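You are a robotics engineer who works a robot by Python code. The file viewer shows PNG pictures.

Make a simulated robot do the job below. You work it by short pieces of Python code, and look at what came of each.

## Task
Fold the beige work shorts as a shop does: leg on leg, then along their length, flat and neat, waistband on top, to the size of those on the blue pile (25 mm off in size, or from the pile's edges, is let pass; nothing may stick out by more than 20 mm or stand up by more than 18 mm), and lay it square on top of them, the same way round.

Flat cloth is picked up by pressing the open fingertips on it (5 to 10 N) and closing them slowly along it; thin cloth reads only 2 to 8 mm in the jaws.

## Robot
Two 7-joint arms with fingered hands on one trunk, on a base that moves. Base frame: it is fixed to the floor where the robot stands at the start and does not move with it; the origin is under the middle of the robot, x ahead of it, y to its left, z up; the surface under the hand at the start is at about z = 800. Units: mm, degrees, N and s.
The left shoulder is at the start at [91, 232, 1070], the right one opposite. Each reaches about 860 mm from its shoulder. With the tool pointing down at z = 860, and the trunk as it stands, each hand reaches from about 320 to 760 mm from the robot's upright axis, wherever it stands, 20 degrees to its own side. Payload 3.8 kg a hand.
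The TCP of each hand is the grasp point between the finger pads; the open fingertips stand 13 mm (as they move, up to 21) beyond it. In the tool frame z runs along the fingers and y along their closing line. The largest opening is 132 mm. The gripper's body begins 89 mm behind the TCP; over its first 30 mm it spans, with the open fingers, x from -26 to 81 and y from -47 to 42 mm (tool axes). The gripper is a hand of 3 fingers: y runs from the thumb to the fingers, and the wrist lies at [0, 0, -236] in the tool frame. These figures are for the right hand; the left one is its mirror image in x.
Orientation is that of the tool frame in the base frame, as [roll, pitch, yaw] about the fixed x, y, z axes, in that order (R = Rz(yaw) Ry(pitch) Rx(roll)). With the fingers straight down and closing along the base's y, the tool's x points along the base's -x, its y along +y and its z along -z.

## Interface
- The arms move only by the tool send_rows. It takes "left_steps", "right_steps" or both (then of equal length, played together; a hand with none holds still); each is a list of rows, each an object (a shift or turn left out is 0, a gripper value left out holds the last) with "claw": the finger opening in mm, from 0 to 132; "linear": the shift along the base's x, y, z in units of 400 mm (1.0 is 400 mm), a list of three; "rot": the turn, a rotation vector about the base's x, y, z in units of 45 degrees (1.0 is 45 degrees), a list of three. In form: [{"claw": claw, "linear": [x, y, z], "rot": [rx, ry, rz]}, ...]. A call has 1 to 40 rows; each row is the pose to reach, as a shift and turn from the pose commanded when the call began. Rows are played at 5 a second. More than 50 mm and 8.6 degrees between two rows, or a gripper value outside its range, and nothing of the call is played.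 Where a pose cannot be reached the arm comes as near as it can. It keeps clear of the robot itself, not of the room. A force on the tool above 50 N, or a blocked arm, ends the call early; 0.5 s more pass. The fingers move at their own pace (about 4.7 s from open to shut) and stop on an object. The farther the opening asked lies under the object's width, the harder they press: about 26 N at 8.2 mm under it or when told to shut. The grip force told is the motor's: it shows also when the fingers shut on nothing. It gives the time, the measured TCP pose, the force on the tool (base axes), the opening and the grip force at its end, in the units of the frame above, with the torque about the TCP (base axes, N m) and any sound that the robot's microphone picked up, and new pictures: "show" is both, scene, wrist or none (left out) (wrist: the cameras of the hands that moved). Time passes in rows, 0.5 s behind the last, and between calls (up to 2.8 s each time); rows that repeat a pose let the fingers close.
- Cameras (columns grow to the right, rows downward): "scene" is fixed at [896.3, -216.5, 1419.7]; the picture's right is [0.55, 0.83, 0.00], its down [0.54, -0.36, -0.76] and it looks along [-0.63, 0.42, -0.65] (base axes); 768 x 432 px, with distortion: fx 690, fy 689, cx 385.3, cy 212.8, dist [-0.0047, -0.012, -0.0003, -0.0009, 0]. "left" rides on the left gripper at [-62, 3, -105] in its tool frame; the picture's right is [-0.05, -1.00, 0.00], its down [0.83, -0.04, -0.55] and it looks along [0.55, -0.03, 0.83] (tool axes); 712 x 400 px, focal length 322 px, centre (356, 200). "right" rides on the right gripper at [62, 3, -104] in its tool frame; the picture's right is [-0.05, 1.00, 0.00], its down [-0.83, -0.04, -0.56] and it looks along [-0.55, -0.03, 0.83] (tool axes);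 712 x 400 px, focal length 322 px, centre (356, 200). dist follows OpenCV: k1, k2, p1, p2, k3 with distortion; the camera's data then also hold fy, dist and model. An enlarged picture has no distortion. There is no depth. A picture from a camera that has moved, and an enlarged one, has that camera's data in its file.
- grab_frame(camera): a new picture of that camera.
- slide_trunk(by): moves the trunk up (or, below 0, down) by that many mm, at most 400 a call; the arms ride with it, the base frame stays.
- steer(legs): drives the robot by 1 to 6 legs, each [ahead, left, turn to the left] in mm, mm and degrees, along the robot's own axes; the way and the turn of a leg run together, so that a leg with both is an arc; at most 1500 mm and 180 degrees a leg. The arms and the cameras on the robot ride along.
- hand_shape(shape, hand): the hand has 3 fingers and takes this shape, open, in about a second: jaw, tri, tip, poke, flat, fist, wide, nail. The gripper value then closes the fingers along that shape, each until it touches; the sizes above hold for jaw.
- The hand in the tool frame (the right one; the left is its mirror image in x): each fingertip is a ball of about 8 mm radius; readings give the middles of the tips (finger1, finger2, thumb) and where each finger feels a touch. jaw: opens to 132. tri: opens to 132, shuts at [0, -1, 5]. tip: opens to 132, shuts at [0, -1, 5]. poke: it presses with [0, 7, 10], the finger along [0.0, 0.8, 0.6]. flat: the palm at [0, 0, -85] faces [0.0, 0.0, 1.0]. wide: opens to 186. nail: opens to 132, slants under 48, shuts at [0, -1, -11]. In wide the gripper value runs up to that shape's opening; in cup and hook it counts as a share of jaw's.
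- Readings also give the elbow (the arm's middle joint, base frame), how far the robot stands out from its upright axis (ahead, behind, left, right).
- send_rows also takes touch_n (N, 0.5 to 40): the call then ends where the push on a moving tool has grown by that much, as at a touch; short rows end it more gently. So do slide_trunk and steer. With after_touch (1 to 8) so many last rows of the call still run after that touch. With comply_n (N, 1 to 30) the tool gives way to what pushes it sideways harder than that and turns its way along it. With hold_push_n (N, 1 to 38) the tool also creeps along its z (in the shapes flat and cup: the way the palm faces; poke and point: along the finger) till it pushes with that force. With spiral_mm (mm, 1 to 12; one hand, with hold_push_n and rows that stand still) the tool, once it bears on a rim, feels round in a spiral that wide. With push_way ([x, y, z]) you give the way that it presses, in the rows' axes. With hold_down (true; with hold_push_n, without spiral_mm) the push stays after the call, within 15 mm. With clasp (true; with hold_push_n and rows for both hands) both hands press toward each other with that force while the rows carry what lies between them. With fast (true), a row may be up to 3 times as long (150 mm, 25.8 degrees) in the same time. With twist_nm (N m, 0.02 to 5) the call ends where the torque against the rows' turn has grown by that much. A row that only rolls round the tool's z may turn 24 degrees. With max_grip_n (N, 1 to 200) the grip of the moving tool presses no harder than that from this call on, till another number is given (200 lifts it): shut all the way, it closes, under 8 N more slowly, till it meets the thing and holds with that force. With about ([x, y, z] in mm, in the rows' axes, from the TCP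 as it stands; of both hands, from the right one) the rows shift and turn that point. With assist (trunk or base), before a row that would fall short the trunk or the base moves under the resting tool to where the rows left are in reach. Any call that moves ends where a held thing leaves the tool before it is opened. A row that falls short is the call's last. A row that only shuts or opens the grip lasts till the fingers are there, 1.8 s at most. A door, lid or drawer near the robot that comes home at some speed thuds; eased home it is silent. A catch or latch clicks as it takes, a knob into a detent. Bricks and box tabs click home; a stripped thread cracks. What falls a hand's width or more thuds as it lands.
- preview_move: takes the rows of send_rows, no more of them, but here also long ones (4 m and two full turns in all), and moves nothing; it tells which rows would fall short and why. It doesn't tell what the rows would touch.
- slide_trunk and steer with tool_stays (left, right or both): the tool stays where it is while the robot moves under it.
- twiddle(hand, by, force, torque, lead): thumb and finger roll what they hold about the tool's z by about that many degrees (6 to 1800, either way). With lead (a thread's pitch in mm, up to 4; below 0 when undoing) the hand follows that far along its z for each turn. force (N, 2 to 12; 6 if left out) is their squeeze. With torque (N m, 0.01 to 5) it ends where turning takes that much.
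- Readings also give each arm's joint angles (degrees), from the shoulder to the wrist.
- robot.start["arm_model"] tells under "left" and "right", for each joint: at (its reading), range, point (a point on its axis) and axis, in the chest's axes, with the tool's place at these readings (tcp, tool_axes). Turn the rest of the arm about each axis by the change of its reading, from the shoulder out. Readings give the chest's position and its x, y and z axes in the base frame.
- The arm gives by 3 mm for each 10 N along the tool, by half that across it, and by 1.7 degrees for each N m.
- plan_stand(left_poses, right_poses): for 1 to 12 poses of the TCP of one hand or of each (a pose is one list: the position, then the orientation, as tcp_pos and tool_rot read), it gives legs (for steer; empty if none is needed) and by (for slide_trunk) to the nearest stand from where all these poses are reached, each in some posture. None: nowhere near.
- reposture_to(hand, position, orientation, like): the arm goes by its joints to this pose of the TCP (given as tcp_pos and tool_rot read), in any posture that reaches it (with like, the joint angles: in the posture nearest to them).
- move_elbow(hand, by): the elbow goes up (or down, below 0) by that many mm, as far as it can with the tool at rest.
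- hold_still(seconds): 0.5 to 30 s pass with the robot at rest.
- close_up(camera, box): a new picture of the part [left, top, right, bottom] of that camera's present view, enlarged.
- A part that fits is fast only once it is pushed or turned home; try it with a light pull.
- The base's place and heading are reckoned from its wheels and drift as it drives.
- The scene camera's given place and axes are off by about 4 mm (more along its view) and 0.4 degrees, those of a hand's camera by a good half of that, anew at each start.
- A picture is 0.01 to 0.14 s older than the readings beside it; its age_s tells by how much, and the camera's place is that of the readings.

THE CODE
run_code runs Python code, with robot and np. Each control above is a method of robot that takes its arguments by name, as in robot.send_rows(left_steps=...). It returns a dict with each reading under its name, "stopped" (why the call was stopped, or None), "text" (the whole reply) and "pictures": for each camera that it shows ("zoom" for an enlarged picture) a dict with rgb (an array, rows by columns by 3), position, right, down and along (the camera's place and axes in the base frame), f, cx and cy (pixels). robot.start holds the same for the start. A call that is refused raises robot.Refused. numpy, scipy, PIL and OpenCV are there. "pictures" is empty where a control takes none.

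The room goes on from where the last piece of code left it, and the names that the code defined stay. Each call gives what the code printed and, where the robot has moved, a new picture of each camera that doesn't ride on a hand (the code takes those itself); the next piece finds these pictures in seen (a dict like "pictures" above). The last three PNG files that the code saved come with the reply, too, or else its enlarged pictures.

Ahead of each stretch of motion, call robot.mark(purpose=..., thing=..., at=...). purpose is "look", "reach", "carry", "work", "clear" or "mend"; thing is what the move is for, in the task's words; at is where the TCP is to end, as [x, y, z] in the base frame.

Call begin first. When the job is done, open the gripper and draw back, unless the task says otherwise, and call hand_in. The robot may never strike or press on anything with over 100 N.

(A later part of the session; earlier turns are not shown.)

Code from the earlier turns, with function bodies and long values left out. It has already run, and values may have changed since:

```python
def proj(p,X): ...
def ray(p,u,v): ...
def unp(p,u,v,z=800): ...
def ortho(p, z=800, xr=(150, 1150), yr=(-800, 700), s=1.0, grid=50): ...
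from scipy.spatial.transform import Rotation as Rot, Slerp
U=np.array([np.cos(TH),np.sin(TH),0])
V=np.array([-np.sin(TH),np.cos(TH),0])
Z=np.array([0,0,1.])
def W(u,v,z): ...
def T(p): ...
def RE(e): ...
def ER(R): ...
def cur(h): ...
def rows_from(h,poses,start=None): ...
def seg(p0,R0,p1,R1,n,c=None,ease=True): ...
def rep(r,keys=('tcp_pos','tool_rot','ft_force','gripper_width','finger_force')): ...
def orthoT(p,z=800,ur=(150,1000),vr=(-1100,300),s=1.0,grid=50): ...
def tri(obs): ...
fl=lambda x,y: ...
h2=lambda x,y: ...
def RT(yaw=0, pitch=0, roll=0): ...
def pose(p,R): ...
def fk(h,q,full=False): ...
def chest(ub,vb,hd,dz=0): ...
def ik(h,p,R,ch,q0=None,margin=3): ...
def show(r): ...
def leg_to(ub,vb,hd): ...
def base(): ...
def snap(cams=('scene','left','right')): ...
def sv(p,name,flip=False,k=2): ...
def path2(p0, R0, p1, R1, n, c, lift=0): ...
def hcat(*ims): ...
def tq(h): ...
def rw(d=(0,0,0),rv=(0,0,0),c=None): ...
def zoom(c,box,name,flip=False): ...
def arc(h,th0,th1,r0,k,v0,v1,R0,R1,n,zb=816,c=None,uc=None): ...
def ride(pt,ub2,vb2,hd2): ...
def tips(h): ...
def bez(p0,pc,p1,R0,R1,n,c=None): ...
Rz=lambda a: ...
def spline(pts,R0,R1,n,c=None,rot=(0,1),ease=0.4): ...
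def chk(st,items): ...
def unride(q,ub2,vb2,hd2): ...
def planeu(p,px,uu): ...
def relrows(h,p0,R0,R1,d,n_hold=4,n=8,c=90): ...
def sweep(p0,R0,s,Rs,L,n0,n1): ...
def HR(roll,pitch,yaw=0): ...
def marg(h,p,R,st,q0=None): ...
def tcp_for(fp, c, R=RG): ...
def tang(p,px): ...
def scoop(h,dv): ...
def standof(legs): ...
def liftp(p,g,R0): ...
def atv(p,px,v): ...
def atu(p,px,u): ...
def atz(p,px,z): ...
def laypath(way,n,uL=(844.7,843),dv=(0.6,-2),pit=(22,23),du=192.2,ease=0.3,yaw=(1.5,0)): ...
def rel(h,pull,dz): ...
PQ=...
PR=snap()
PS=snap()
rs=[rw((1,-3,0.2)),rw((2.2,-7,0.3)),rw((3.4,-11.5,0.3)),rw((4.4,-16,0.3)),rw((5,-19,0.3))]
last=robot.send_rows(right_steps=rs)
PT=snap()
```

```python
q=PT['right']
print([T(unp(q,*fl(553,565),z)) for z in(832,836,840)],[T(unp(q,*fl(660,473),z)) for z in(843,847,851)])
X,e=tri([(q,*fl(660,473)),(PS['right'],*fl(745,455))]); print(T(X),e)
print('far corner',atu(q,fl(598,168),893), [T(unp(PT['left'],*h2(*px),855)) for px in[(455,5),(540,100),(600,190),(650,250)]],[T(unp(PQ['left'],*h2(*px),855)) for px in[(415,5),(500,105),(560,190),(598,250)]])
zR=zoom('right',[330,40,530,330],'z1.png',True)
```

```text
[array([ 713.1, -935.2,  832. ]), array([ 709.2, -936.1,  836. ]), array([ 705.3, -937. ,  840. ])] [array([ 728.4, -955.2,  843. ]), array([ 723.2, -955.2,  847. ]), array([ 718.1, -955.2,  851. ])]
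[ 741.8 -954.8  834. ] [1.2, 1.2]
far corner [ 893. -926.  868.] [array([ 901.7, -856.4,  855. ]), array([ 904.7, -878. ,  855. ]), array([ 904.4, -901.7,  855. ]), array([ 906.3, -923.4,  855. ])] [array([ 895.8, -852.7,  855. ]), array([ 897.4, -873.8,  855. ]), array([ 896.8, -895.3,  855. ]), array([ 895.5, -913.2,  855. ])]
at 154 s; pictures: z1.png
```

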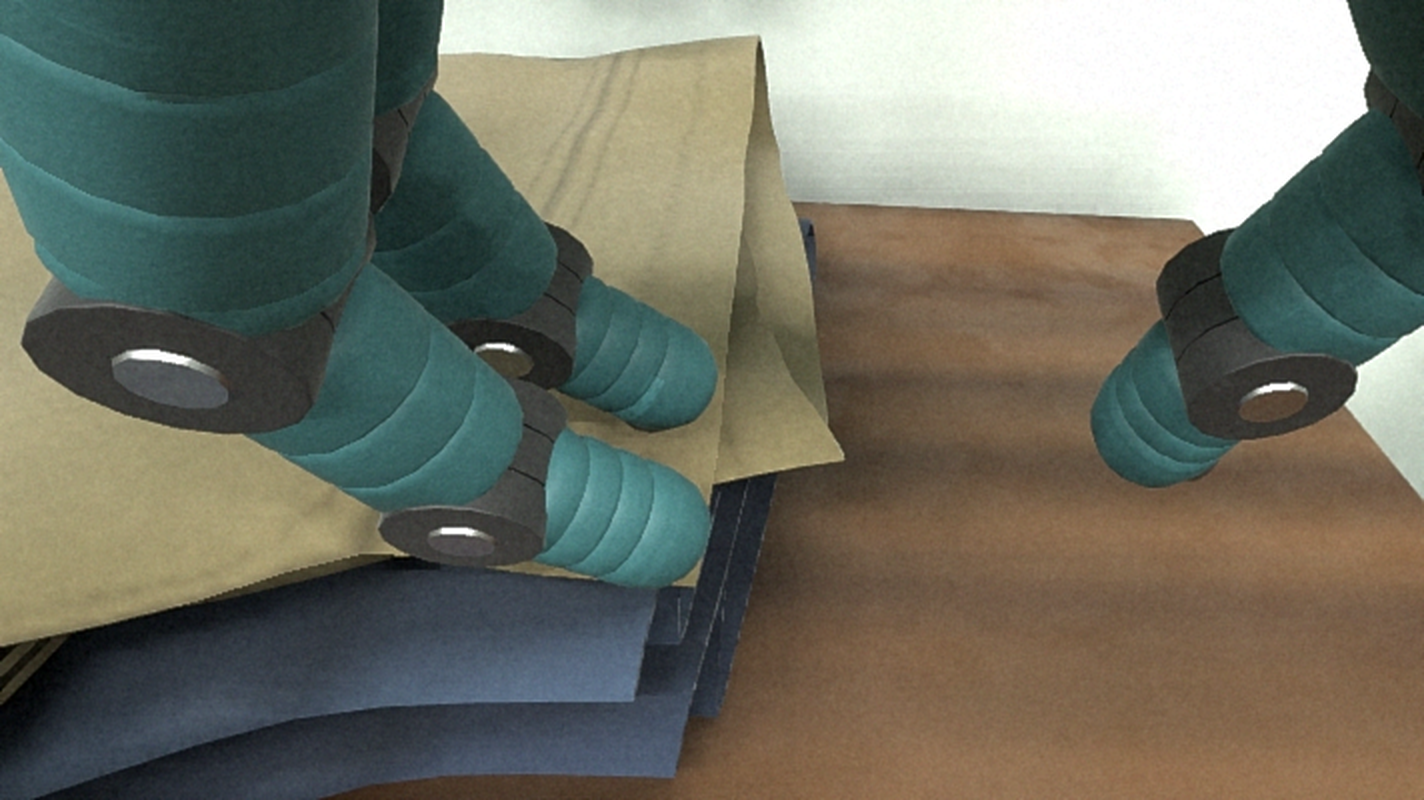

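```python
pl,Rl=cur('left'); pr,Rr=cur('right')
RN=RT(0,4,-42)
gl=tcp_for(W(650,-640,868),52,RN)
pts=[pl,W(800,-800,932),W(690,-690,925),gl]
n=14
L=spline(pts,Rl,RN,n,52,rot=(0,0.9))
Rw=[(pr+W(-12*max(0,(k-2)/6),0,32*(k/8)),Rr,None) for k in[1,2.5,4,5.5,6.8,7.6,8]]; Rw+=[Rw[-1]]*(n-len(Rw))
print([T(p+R.apply([0,34,5])).round().astype(int).tolist() for p,R,c in L])
ls=rows_from('left',L); rs=rows_from('right',Rw)
pv=robot.preview_move(left_steps=ls,right_steps=rs); print(pv['text'][:400])
if 'every row is in reach' in pv['text']:
    robot.mark(purpose="mend",thing="near end of the fold of the beige work shorts",at=gl.round().tolist())
    last=robot.send_rows(left_steps=ls,right_steps=rs); rep(last)
    print([T(t) for t in tips('left')],last['left_joint angles'])
    PU=snap(); sv(PU['left'],'l.png',False); sv(PU['right'],'r.png',True)
```

```text
[[861, -885, 889], [849, -867, 893], [835, -847, 896], [820, -824, 900], [802, -800, 904], [783, -775, 908], [762, -749, 910], [741, -723, 911], [720, -700, 910], [701, -681, 905], [685, -666, 897], [672, -655, 887], [660, -646, 877], [650, -640, 868]]
every row is in reach
left fingertips at the last pose, as now bent (base frame): [[855.0, -369.0, 880.0], [832.0, -378.0, 880.0], [851.0, -394.0, 902.0]]
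right fingertips at the last pose, as now bent (base frame): [[993.0, -615.0, 876.0], [1013.0, -605.0, 886.0], [1028.0, -673.0, 888.0]]
t 157.1 stopped None
left uvz [ 649.7 -662.2  893.9] tcp_pos=[845.9, -381.0, 893.9] tool_rot=[-137.6, 3.1, -156.0] ft_force=[-0.3, 0.0, 0.3] gripper_width=51.4 finger_force=0.1
right uvz [ 711.2 -964.6  888.7] tcp_pos=[1013.0, -640.4, 888.7] tool_rot=[-174.5, 24.7, -156.3] ft_force=[0.1, 0.0, -0.1] gripper_width=51.4 finger_force=0.1
[array([ 662.4, -640.5,  867.2]), array([ 637.9, -640.7,  867.5]), array([ 650.2, -690.4,  914.6])] [107.0, 121.0, -91.6, 122.8, -50.8, 36.5, -48.2]
at 157 s; pictures: scene, l.png, r.png
```

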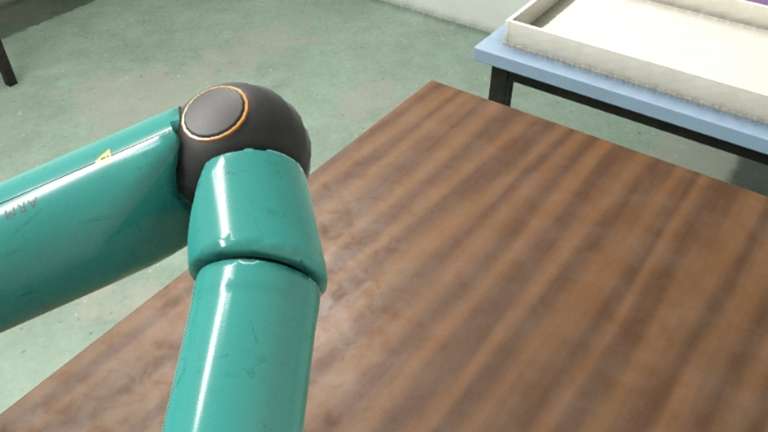

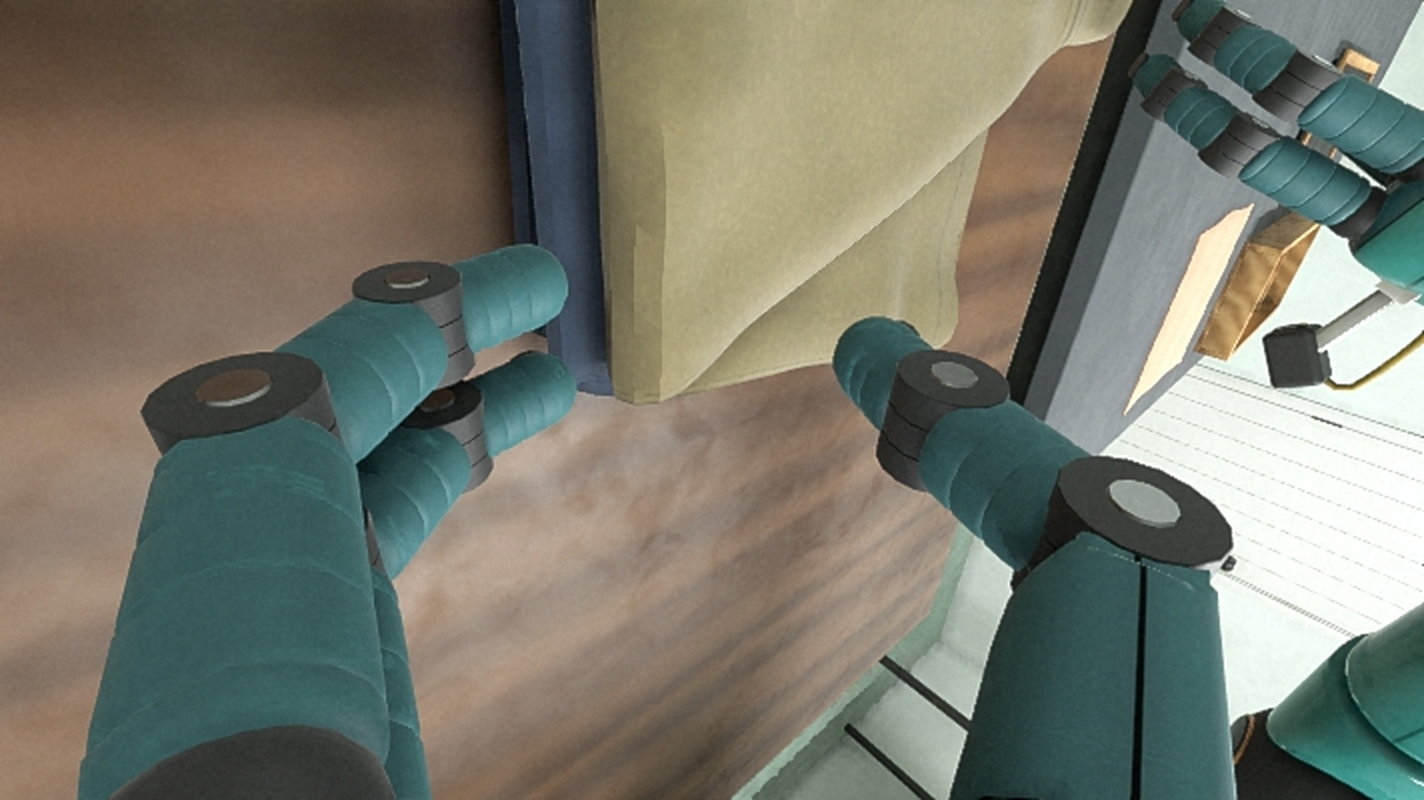

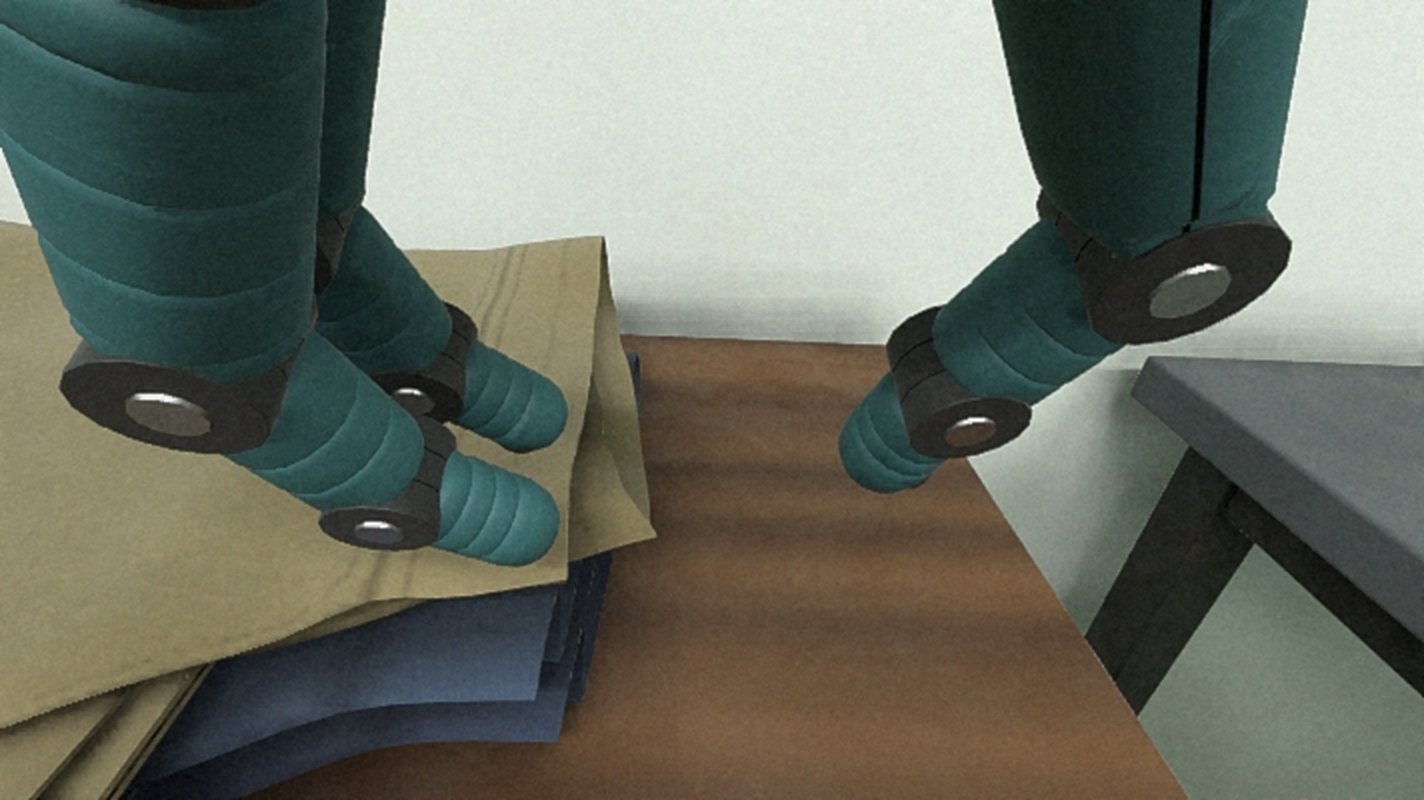

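```python
p=PU['left']; q=PU['right']
def tang2(p,px,z0=834.5):
    c=T(p['position']); d=ray(p,*px); dd=np.array([d@U,d@V,d@Z]); out=[]
    for r in(9,12,15):
        e=dd[1:]/np.linalg.norm(dd[1:]); nrm=np.array([e[1],-e[0]])
        if nrm[0]>0:nrm=-nrm
        zc=z0+r; vc=c[1]+(r-(zc-c[2])*nrm[1])/nrm[0]; out.append((r,float(round(vc,1)),float(round(vc+r,1))))
    t=(z0+8-c[2])/dd[2]
    return 'u %.0f'%(c[0]+t*dd[0]),out
for px in[(592,5),(600,200),(610,380)]: print(tang2(p,h2(*px)))
for px in[(517,5),(536,235),(552,350)]: print('pile edge',T(unp(p,*h2(*px),822)))
for px in[(635,403),(662,398),(700,388),(830,366),(945,343),(957,300),(985,135)]: print(px,[T(unp(p,*h2(*px),z)).tolist() for z in(835,842,855)])
for nm,a,b in[('outer',(566,580),None),('inner',(656,538),(660,473)),('far',(603,237),(598,168))]:
    if b: X,e=tri([(q,*fl(*a)),(PT['right'],*fl(*b))]); print(nm,T(X),e)
    print(nm,[T(unp(q,*fl(*a),z)).tolist() for z in(840,846,852)])
zL=zoom('left',[270,50,520,220],'z1.png')
```

```text
('u 708', [(9, -682.0, -673.0), (12, -683.6, -671.6), (15, -685.3, -670.3)])
('u 669', [(9, -682.4, -673.4), (12, -684.1, -672.1), (15, -685.7, -670.7)])
('u 621', [(9, -683.8, -674.8), (12, -685.4, -673.4), (15, -687.0, -672.0)])
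pile edge [ 707.8 -666.1  822. ]
pile edge [ 657.3 -666.1  822. ]
pile edge [ 624.2 -668.1  822. ]
(635, 403) [[606.1, -687.5, 835.0], [611.1, -682.3, 842.0], [620.3, -672.8, 855.0]]
(662, 398) [[604.2, -697.9, 835.0], [609.3, -692.3, 842.0], [618.8, -681.7, 855.0]]
(700, 388) [[602.5, -714.0, 835.0], [607.7, -707.5, 842.0], [617.3, -695.5, 855.0]]
(830, 366) [[589.3, -785.9, 835.0], [595.1, -775.7, 842.0], [606.0, -756.9, 855.0]]
(945, 343) [[573.3, -883.8, 835.0], [579.9, -868.7, 842.0], [592.3, -840.6, 855.0]]
(957, 300) [[596.4, -885.1, 835.0], [601.9, -869.9, 842.0], [612.0, -841.7, 855.0]]
(985, 135) [[673.5, -872.2, 835.0], [675.1, -857.6, 842.0], [678.0, -830.6, 855.0]]
outer [[719.6, -933.7, 840.0], [714.0, -934.8, 846.0], [708.5, -935.9, 852.0]]
inner [ 742.8 -954.8  831.8] [0.3, 0.3]
inner [[734.1, -954.5, 840.0], [727.8, -954.5, 846.0], [721.5, -954.6, 852.0]]
far [ 892.6 -926.   867.9] [0.0, 0.0]
far [[980.2, -916.9, 840.0], [961.4, -918.8, 846.0], [942.5, -920.8, 852.0]]
at 157 s; pictures: z1.png
```

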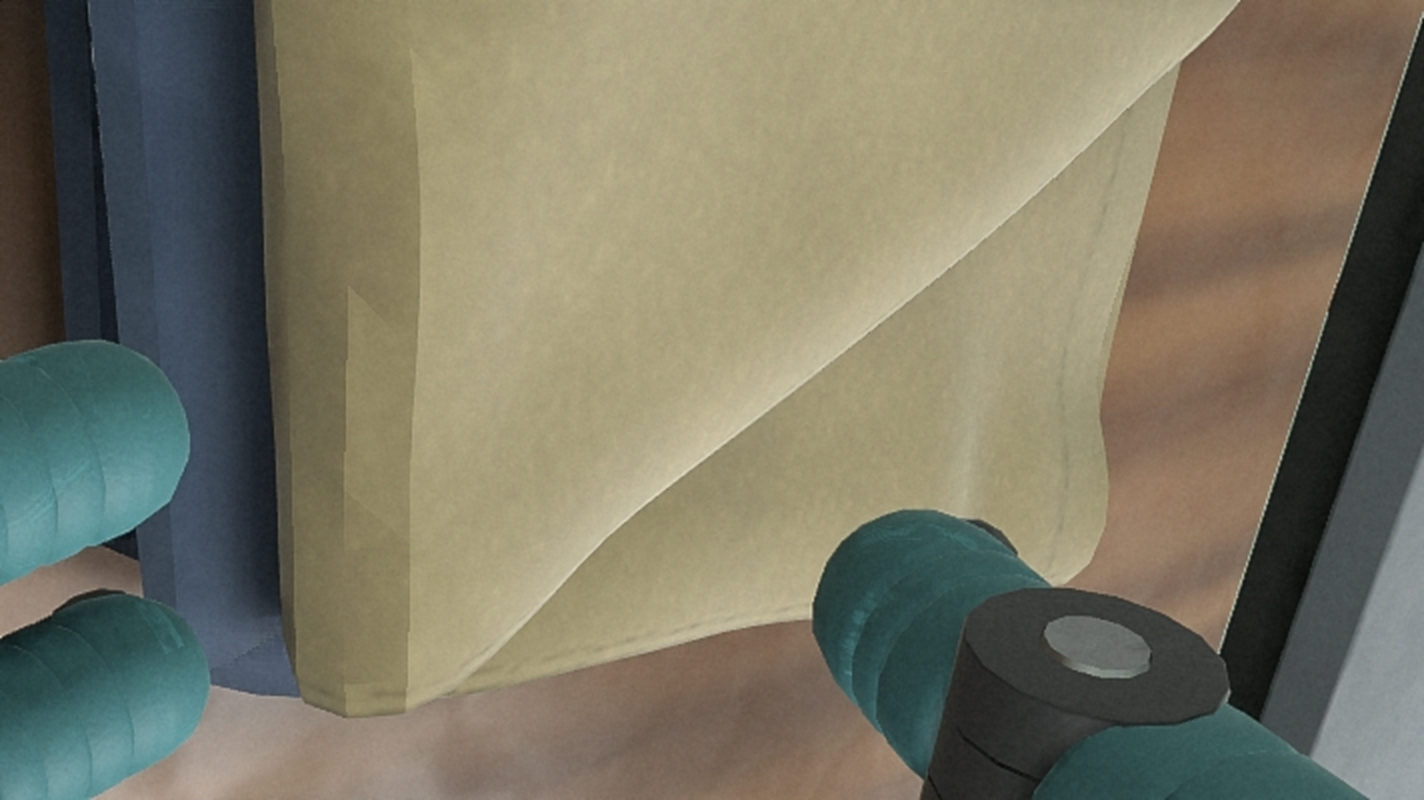

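```python
pl,Rl=cur('left'); pr,Rr=cur('right')
RN=RT(0,4,-38); th=np.array([0,-28.5,4.3])
g1=W(655,-690,878)-RN.apply(th); g2=W(655,-690,863)-RN.apply(th)
print(T(g2),T(g2+RN.apply([0,28,5])))
L=seg(pl,Rl,g1,RN,5,40)
f1=np.array(last['right_fingertips'][0])
r1=W(744,-902,862)-Rr.apply(f1); r2=W(744,-902,845)-Rr.apply(f1)
Rw=path2(pr,Rr,r1,Rr,5,None)
robot.mark(purpose="mend",thing="waistband flap of the beige work shorts",at=r2.round().tolist())
last=robot.send_rows(left_steps=rows_from('left',L),right_steps=rows_from('right',Rw)); rep(last)
pl,Rl=cur('left'); pr,Rr=cur('right')
L=[(pl+(g2-pl)*min(1,k/3),RN,None) for k in range(1,5)]; Rw=[(pr+(r2-pr)*k/4,Rr,None) for k in range(1,5)]
last=robot.send_rows(left_steps=rows_from('left',L),right_steps=rows_from('right',Rw),touch_n=3.0); rep(last)
print([T(t) for t in tips('left')],[T(t) for t in tips('right')],last.get('right_touch'),last.get('left_touch'))
PV=snap(); sv(PV['left'],'l.png',False); sv(PV['right'],'r.png',True)
```

```text
[ 654.7 -664.9  848.8] [ 655.  -645.9  827.7]
t 158.4 stopped None
left uvz [ 654.  -664.4  868.2] tcp_pos=[850.7, -381.4, 868.2] tool_rot=[-141.6, 2.7, -156.2] ft_force=[-0.1, 0.2, 0.2] gripper_width=40.6 finger_force=0.2
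right uvz [ 741.7 -941.6  878.4] tcp_pos=[1033.1, -607.9, 878.4] tool_rot=[-174.7, 24.8, -156.3] ft_force=[-0.1, 0.1, 0.2] gripper_width=51.4 finger_force=0.1
t 159.6 stopped None
left uvz [ 654.2 -664.   861.8] tcp_pos=[850.7, -381.0, 861.8] tool_rot=[-142.0, 3.4, -156.2] ft_force=[0.0, 0.0, 0.3] gripper_width=40.6 finger_force=0.1
right uvz [ 742.  -939.9  875.3] tcp_pos=[1032.7, -606.2, 875.3] tool_rot=[-174.6, 24.8, -156.4] ft_force=[0.1, 0.1, -0.1] gripper_width=51.4 finger_force=0.1
[array([ 666.1, -644.7,  840.1]), array([ 642.7, -645.8,  839.6]), array([ 654.6, -689.8,  877.4])] [array([ 733.7, -908.7,  862.9]), array([ 755.1, -905.9,  872.6]), array([ 743.8, -974.5,  873.8])] None None
at 160 s; pictures: scene, l.png, r.png
```

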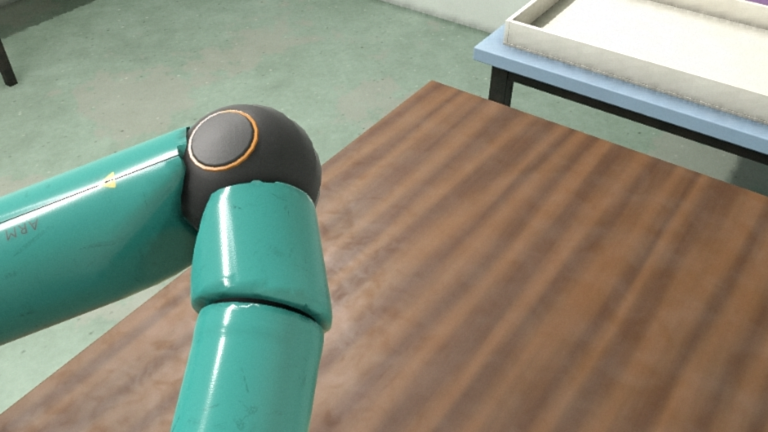

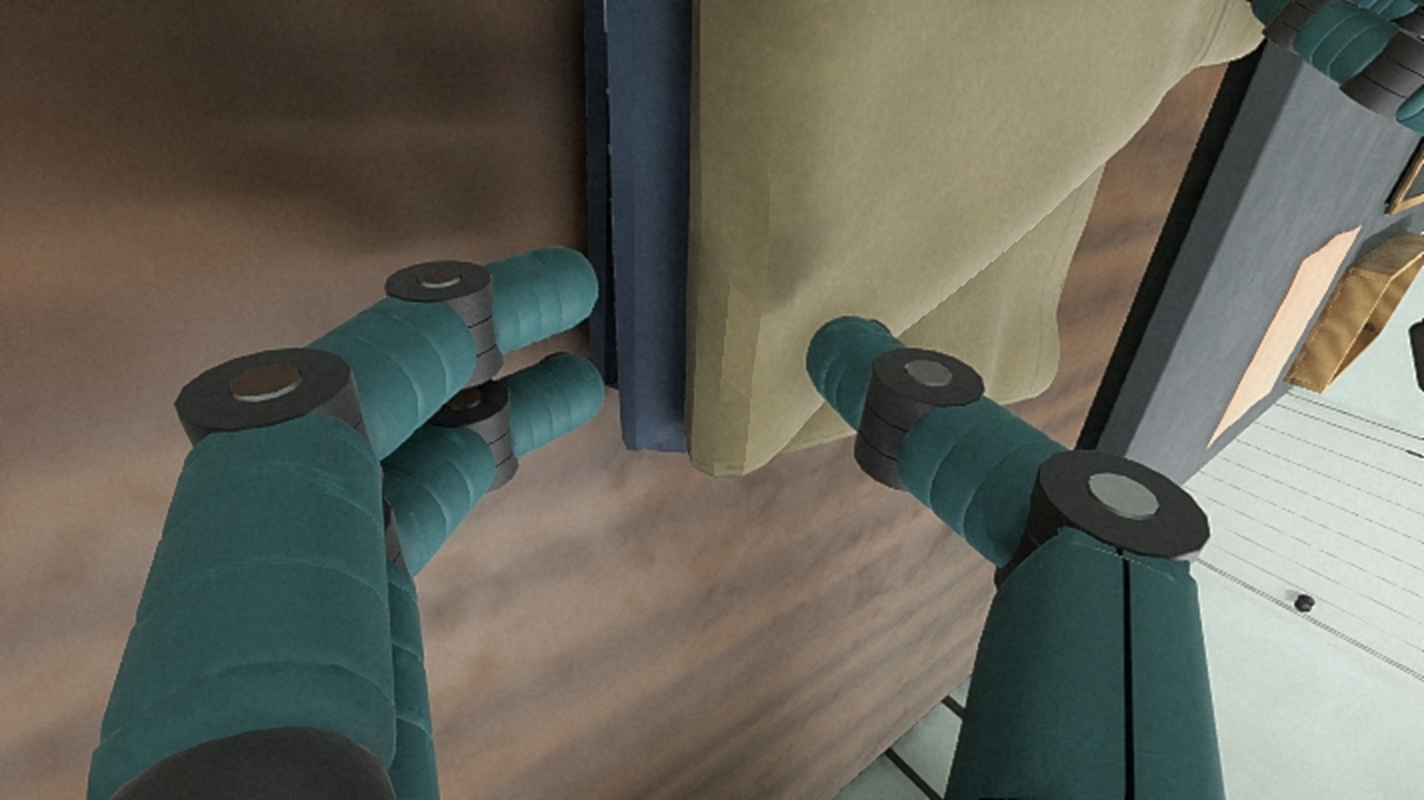

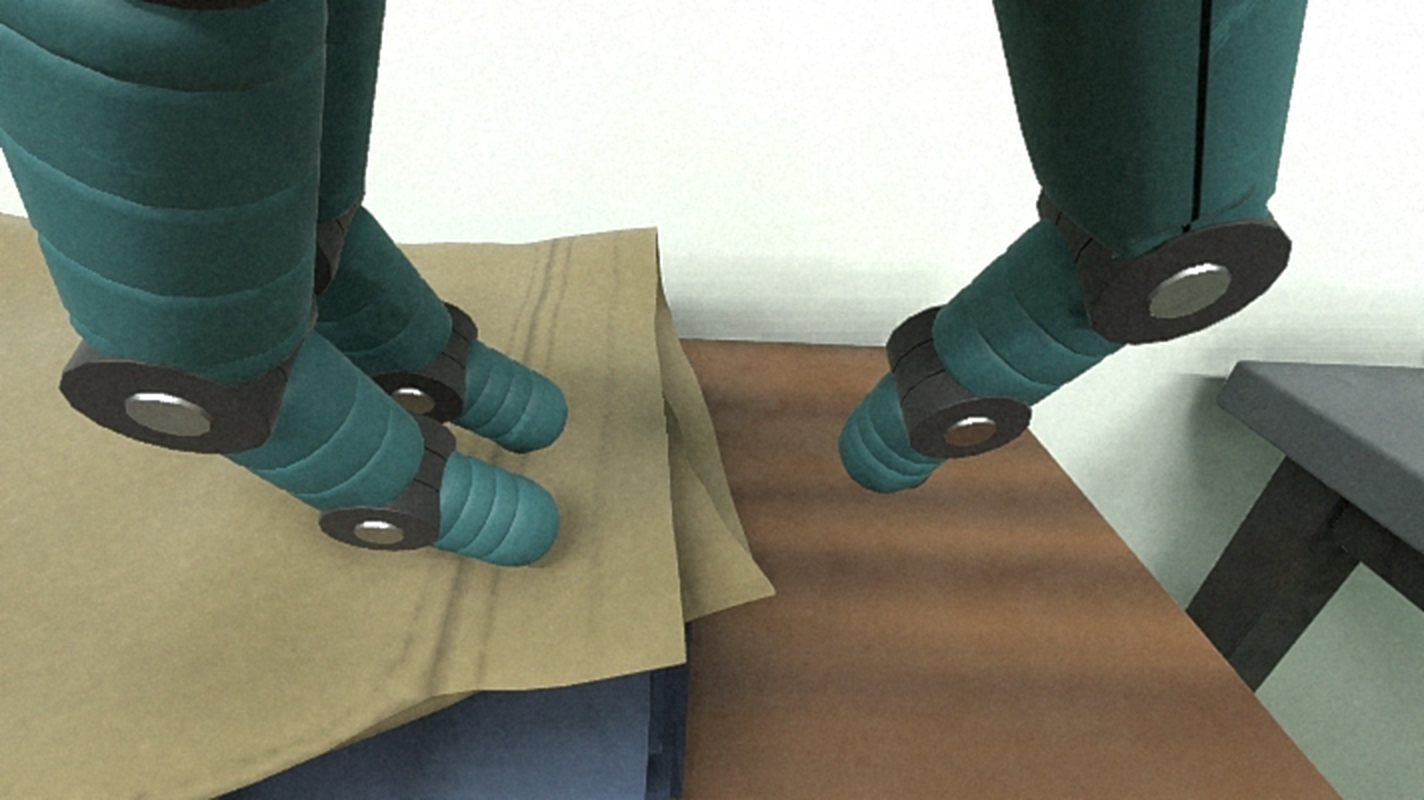

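```python
print(last['text'])
print(T(g1),T(g2),T(r1),T(r2)); print(rows_from('right',Rw))
```

```text
time_s: 159.6
left_tcp_pos: [850.7, -381.0, 861.8]
left_tool_rot: [-142.0, 3.4, -156.2]
left_ft_force: [0.0, 0.0, 0.3]
left_ft_torque: [0.04, 0.04, 0.01]
left_gripper_width: 40.6
left_finger_force: 0.1
left_shape: jaw
left_fingertips: [[-11.4, 28.6, 6.1], [12.0, 28.0, 5.5], [-0.2, -29.9, 3.6]]
left_joint angles: [103.3, 117.0, -90.8, 122.1, -58.4, 35.3, -42.6]
left_elbow: [549.0, -95.0, 1149.9]
right_tcp_pos: [1032.7, -606.2, 875.3]
right_tool_rot: [-174.6, 24.8, -156.4]
right_ft_force: [0.1, 0.1, -0.1]
right_ft_torque: [-0.02, 0.0, -0.01]
right_gripper_width: 51.4
right_finger_force: 0.1
right_shape: jaw
right_fingertips: [[11.5, 32.2, 5.3], [-12.0, 34.1, 5.3], [0.2, -34.3, 4.8]]
right_joint angles: [125.7, -0.4, -68.1, 15.1, 76.7, -68.7, -82.2]
right_elbow: [658.9, -743.9, 1078.0]
right hand out of reach, approached as far as the arm can: row 1 (row 1: the arm is stretched; short by 4.0 mm and 0.0 degrees)
left joints allow a turn about the tool's z of: [130.0, -220.0]
right joints allow a turn about the tool's z of: [260.0, -90.0]
trunk travel left (down, up): [-359.0, 122.0]
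robot x, y, heading: [318.1, -598.1, -12.9]
stands out: [730.0, 280.0, 620.0, 320.0]
chest position: [360.4, -611.6, 1057.8]
chest axes: [[0.8573, -0.1996, -0.4745], [0.2267, 0.974, 0.0], [0.4621, -0.1076, 0.8803]]
[ 654.7 -664.9  863.8] [ 654.7 -664.9  848.8] [ 752.3 -933.2  874.4] [ 752.3 -933.2  857.4]
[{'linear': [0.005235678117338125, 0.0030531257996187834, -0.0053735843229532065], 'rot': [0.0018478581662728295, 0.0008092304686762859, 0.0031543374961337392]}, {'linear': [0.00947135623467716, 0.01035625159923768, -0.018497168645906753], 'rot': [0.0018478581662728295, 0.0008092304686762859, 0.0031543374961337392]}, {'linear': [0.013707034352016194, 0.017659377398856577, -0.031620752968860015], 'rot': [0.0018478581662728295, 0.0008092304686762859, 0.0031543374961337392]}, {'linear': [0.01794271246935466, 0.02496250319847519, -0.044744337291813284], 'rot': [0.0018478581662728295, 0.0008092304686762859, 0.0031543374961337392]}]
at 160 s; pictures: none, as the robot has not moved
```

```python
pl,Rl=cur('left'); pr,Rr=cur('right')
Rr2=RT(0,34,-5); f1=np.array(last['right_fingertips'][0])
th=np.array(last['left_fingertips'][2]); g2=W(655,-690,863)-RN.apply(th)
r1=W(742,-904,860)-Rr2.apply(f1); r2=W(742,-903,845)-Rr2.apply(f1)
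s_=Slerp([0,1],Rot.concatenate([Rr,Rr2]))
fp0=pr+Rr.apply(f1)
Rw=[]
for k,tk in[(0.12,0.4),(0.3,0.8),(0.5,1),(0.75,1),(1,1)]:
    fp=fp0+W(*(T(W(742,-903,845)-fp0)*[tk,tk,k])); Rw.append((fp-s_(tk).apply(f1),s_(tk),None))
L=[(pl+(g2-pl)*min(1,k/3),RN,None) for k in range(1,6)]
ls=rows_from('left',L); rs=rows_from('right',Rw)
pv=robot.preview_move(left_steps=ls,right_steps=rs); print(pv['text'][:500])
import re
print([T(np.array(x)) for x in eval(pv['text'].split('right fingertips')[1].split(': ')[1].split('\n')[0])])
if 'every row is in reach' in pv['text']:
    last=robot.send_rows(left_steps=ls,right_steps=rs,touch_n=3.0); rep(last)
    print([T(t) for t in tips('left')],[T(t) for t in tips('right')],last.get('right_touch'),last.get('left_touch'),last['right_joint angles'])
    PV=snap(); sv(PV['left'],'l.png',False); sv(PV['right'],'r.png',True)
```

```text
every row is in reach
left fingertips at the last pose, as now bent (base frame): [[856.0, -359.0, 826.0], [834.0, -368.0, 826.0], [861.0, -405.0, 862.0]]
right fingertips at the last pose, as now bent (base frame): [[1019.0, -572.0, 845.0], [1037.0, -562.0, 858.0], [1052.0, -631.0, 859.0]]
[array([ 741.6, -903.1,  845. ]), array([ 762. , -900.3,  858. ]), array([ 750.9, -970. ,  859. ])]
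t 161.4 stopped stopped in row 5 (right hand): the force on the tool changed by as much as was asked; the commanded pose now lies on the row's line, as far along as the tool got
left uvz [ 654.4 -664.6  848. ] tcp_pos=[851.1, -381.5, 848.0] tool_rot=[-142.0, 3.4, -156.3] ft_force=[-0.2, 0.2, 0.1] gripper_width=40.8 finger_force=0.0
right uvz [ 748.5 -933.7  862.2] tcp_pos=[1036.5, -598.0, 862.2] tool_rot=[-174.0, 33.8, -155.3] ft_force=[0.5, -0.3, 2.3] gripper_width=51.1 finger_force=0.1
[array([ 666.3, -645.3,  826.3]), array([ 642.9, -646.4,  825.8]), array([ 654.7, -690.4,  863.6])] [array([ 741.9, -902.5,  848.6]), array([ 761.4, -899.5,  861.5]), array([ 751. , -968.2,  861.1])] None None [119.0, 11.7, -72.3, 44.3, 67.6, -61.6, -63.4]
at 161 s; pictures: scene, l.png, r.png
```

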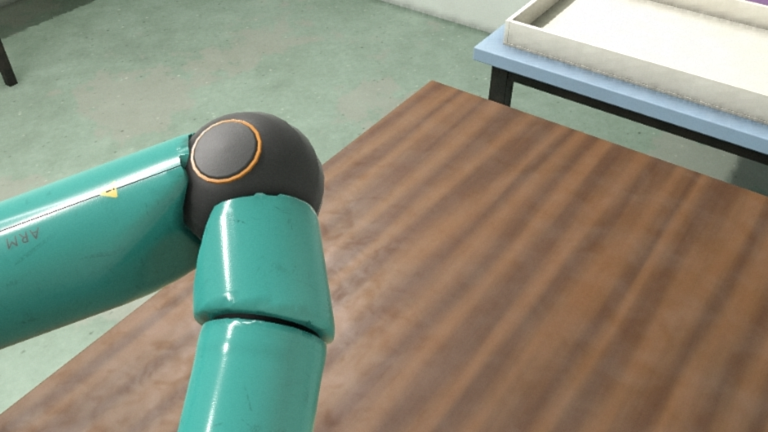

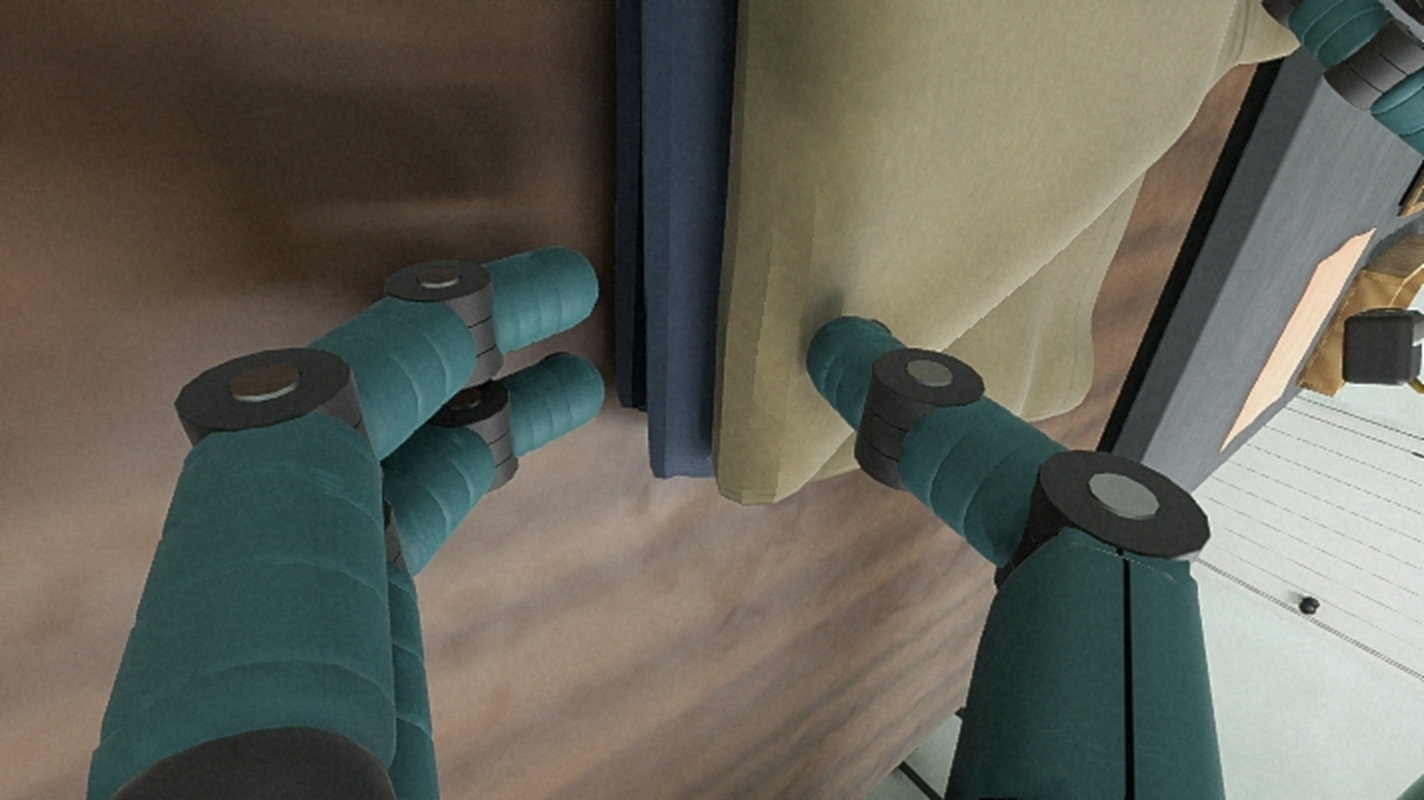

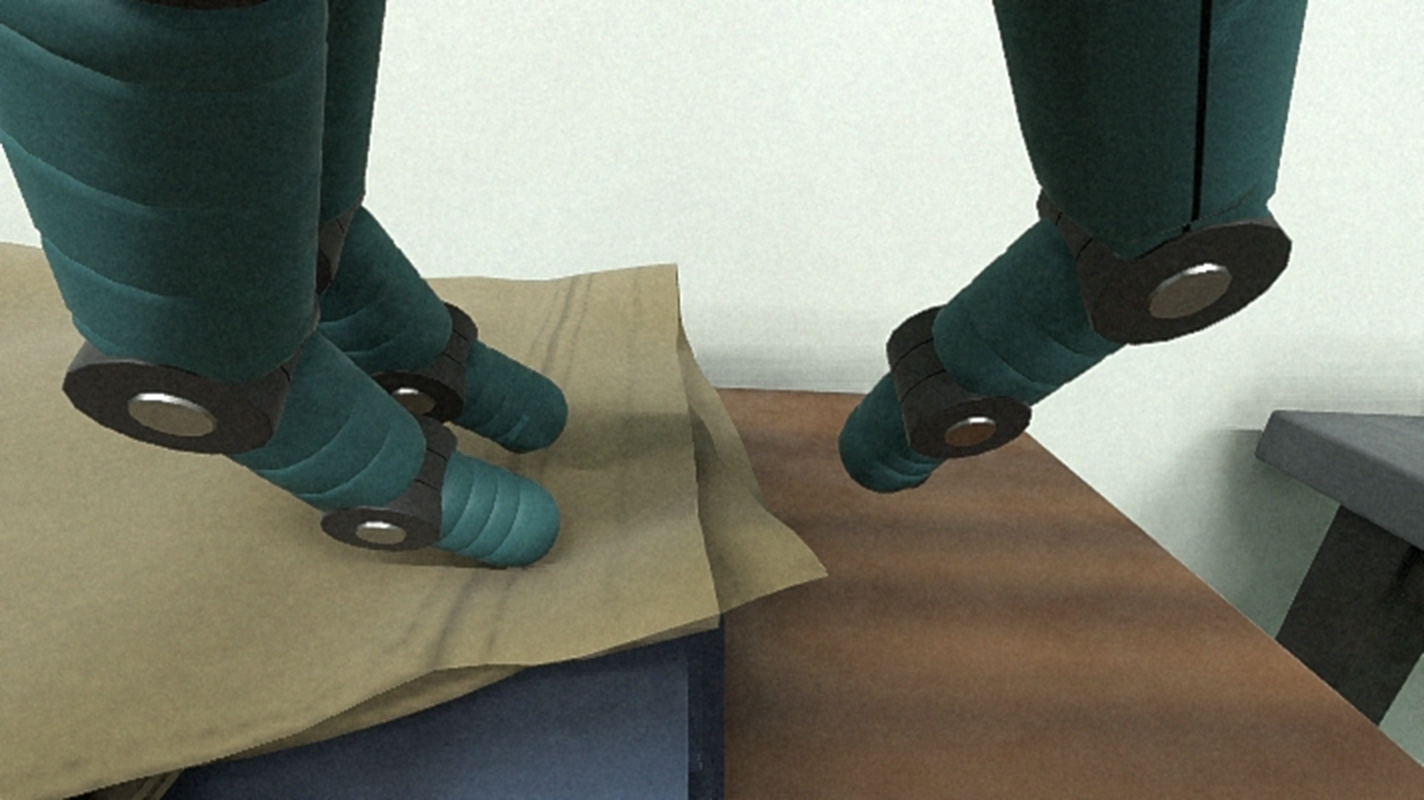

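```python
ls=[rw((0,0,-3.5)),rw((0,2,-4.5)),rw((0,5,-4.5)),rw((0,8,-4.5)),rw((0,10,-4.5))]
rs=[rw((0,0,-1.2)),rw((-1.6,2.2,-1.6)),rw((-4,5.5,-1.8)),rw((-6.5,9,-1.8)),rw((-8,11,-1.8))]
robot.mark(purpose="mend",thing="waistband flap of the beige work shorts",at=(cur('right')[0]+W(-14,20,-1)).round().tolist())
last=robot.send_rows(left_steps=ls,right_steps=rs); rep(last)
print([T(t) for t in tips('left')],[T(t) for t in tips('right')],last.get('right_touch'),last.get('left_touch'))
PW=snap(); sv(PW['left'],'l.png',False); sv(PW['right'],'r.png',True)
```

```text
t 162.9 stopped None
left uvz [ 654.  -654.8  842.9] tcp_pos=[847.2, -372.5, 842.9] tool_rot=[-142.0, 3.4, -156.2] ft_force=[-0.1, 0.0, 0.5] gripper_width=40.8 finger_force=0.0
right uvz [ 741.4 -924.8  861.7] tcp_pos=[1026.7, -592.3, 861.7] tool_rot=[-173.9, 33.9, -155.4] ft_force=[1.7, -1.1, 3.6] gripper_width=50.9 finger_force=0.1
[array([ 665.9, -635.5,  821.2]), array([ 642.5, -636.6,  820.7]), array([ 654.3, -682. ,  858.6])] [array([ 734.9, -893.7,  848.1]), array([ 754.4, -890.6,  861. ]), array([ 743.9, -959.3,  860.7])] None None
at 163 s; pictures: scene, l.png, r.png
```

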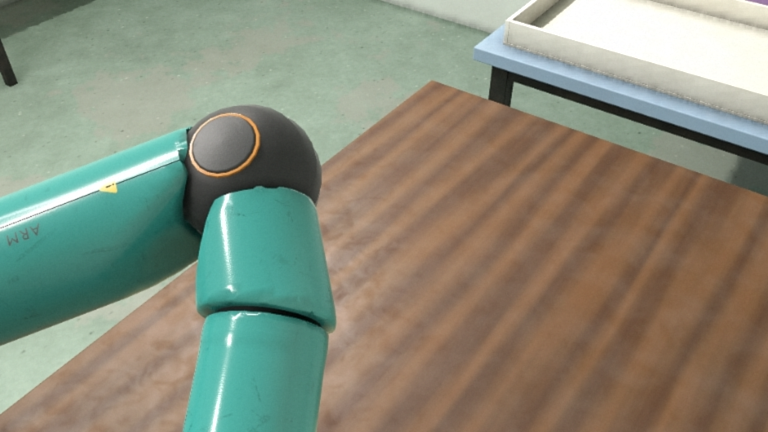

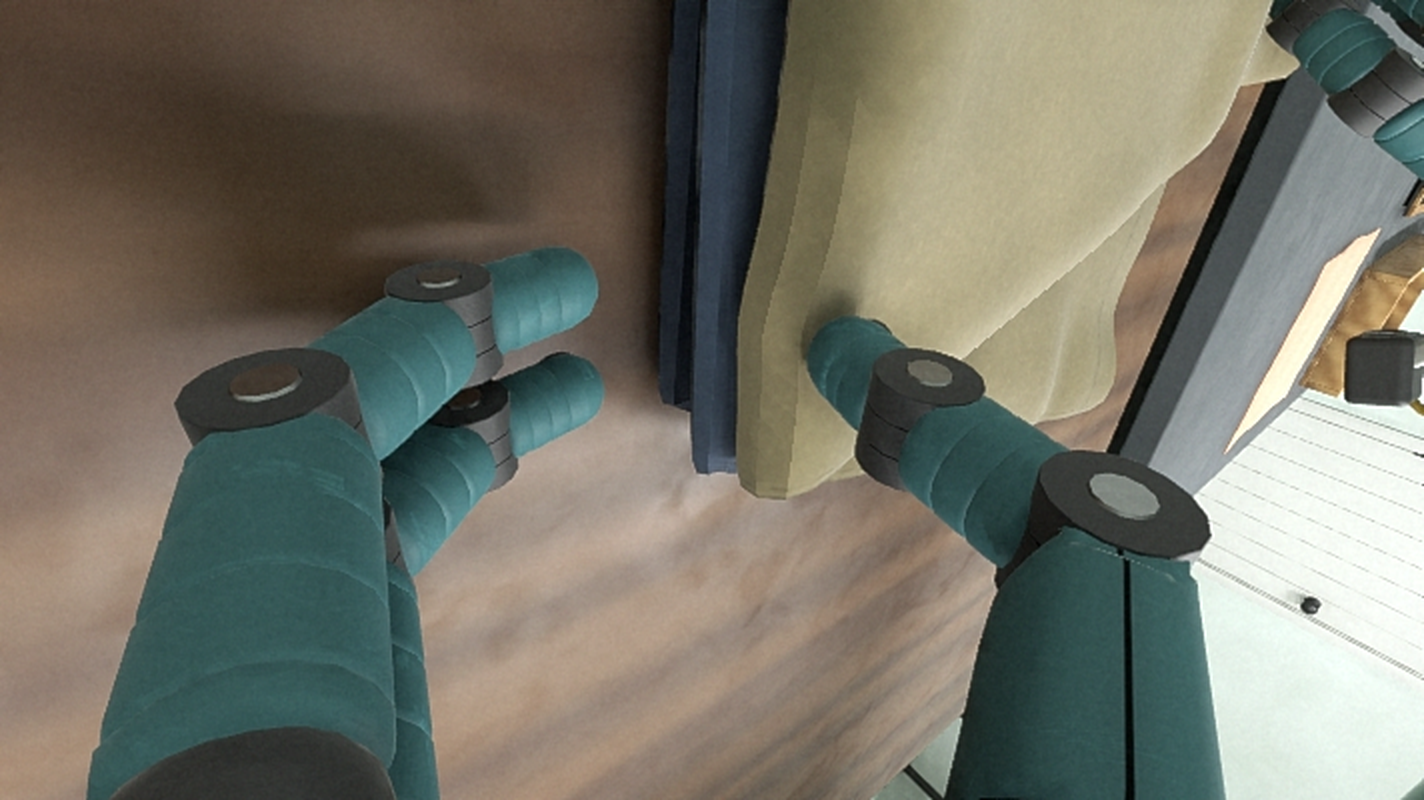

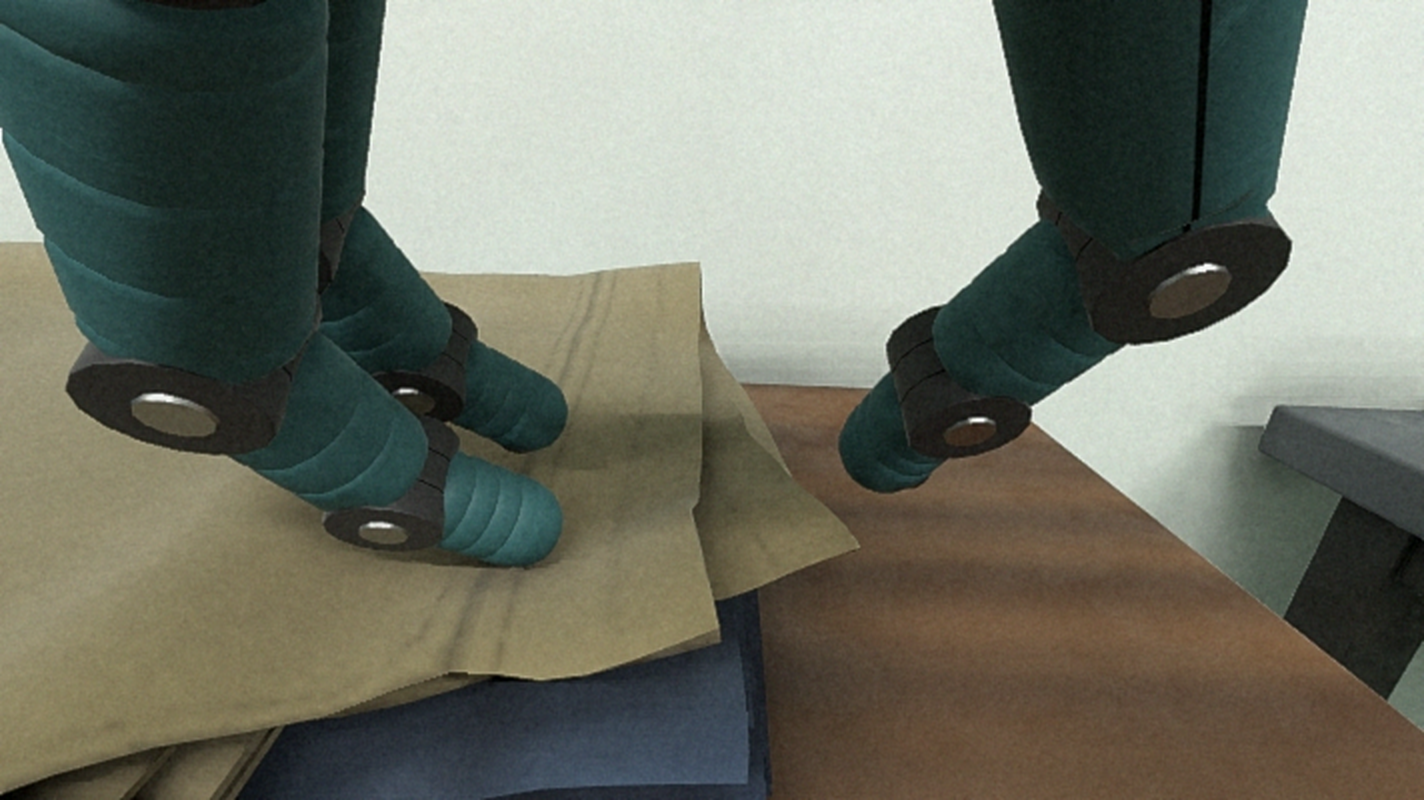

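```python
ls=[rw((0,2,0)),rw((0,5,0)),rw((0,8,0)),rw((0,11,0)),rw((0,12,0))]
rs=[rw((-0.5,3,0)),rw((-1.2,7,0)),rw((-2,11,0)),rw((-2.6,14,0)),rw((-3,16,0))]
last=robot.send_rows(left_steps=ls,right_steps=rs); rep(last)
print([T(t) for t in tips('left')],[T(t) for t in tips('right')],last.get('right_touch'),last.get('left_touch'))
PX=snap(); sv(PX['left'],'l.png',False); sv(PX['right'],'r.png',True)
```

```text
t 164.2 stopped None
left uvz [ 653.9 -643.2  842.9] tcp_pos=[842.9, -361.7, 842.9] tool_rot=[-142.0, 3.4, -156.3] ft_force=[-0.2, 0.1, 0.4] gripper_width=40.8 finger_force=0.1
right uvz [ 738.  -910.4  861.5] tcp_pos=[1018.3, -580.1, 861.5] tool_rot=[-173.8, 33.9, -155.4] ft_force=[1.8, -2.4, 4.0] gripper_width=50.9 finger_force=0.0
[array([ 665.8, -623.9,  821.2]), array([ 642.5, -625. ,  820.7]), array([ 654.1, -670.4,  858.6])] [array([ 731.6, -879.3,  847.8]), array([ 751. , -876.2,  860.8]), array([ 740.4, -944.9,  860.5])] None None
at 164 s; pictures: scene, l.png, r.png
```

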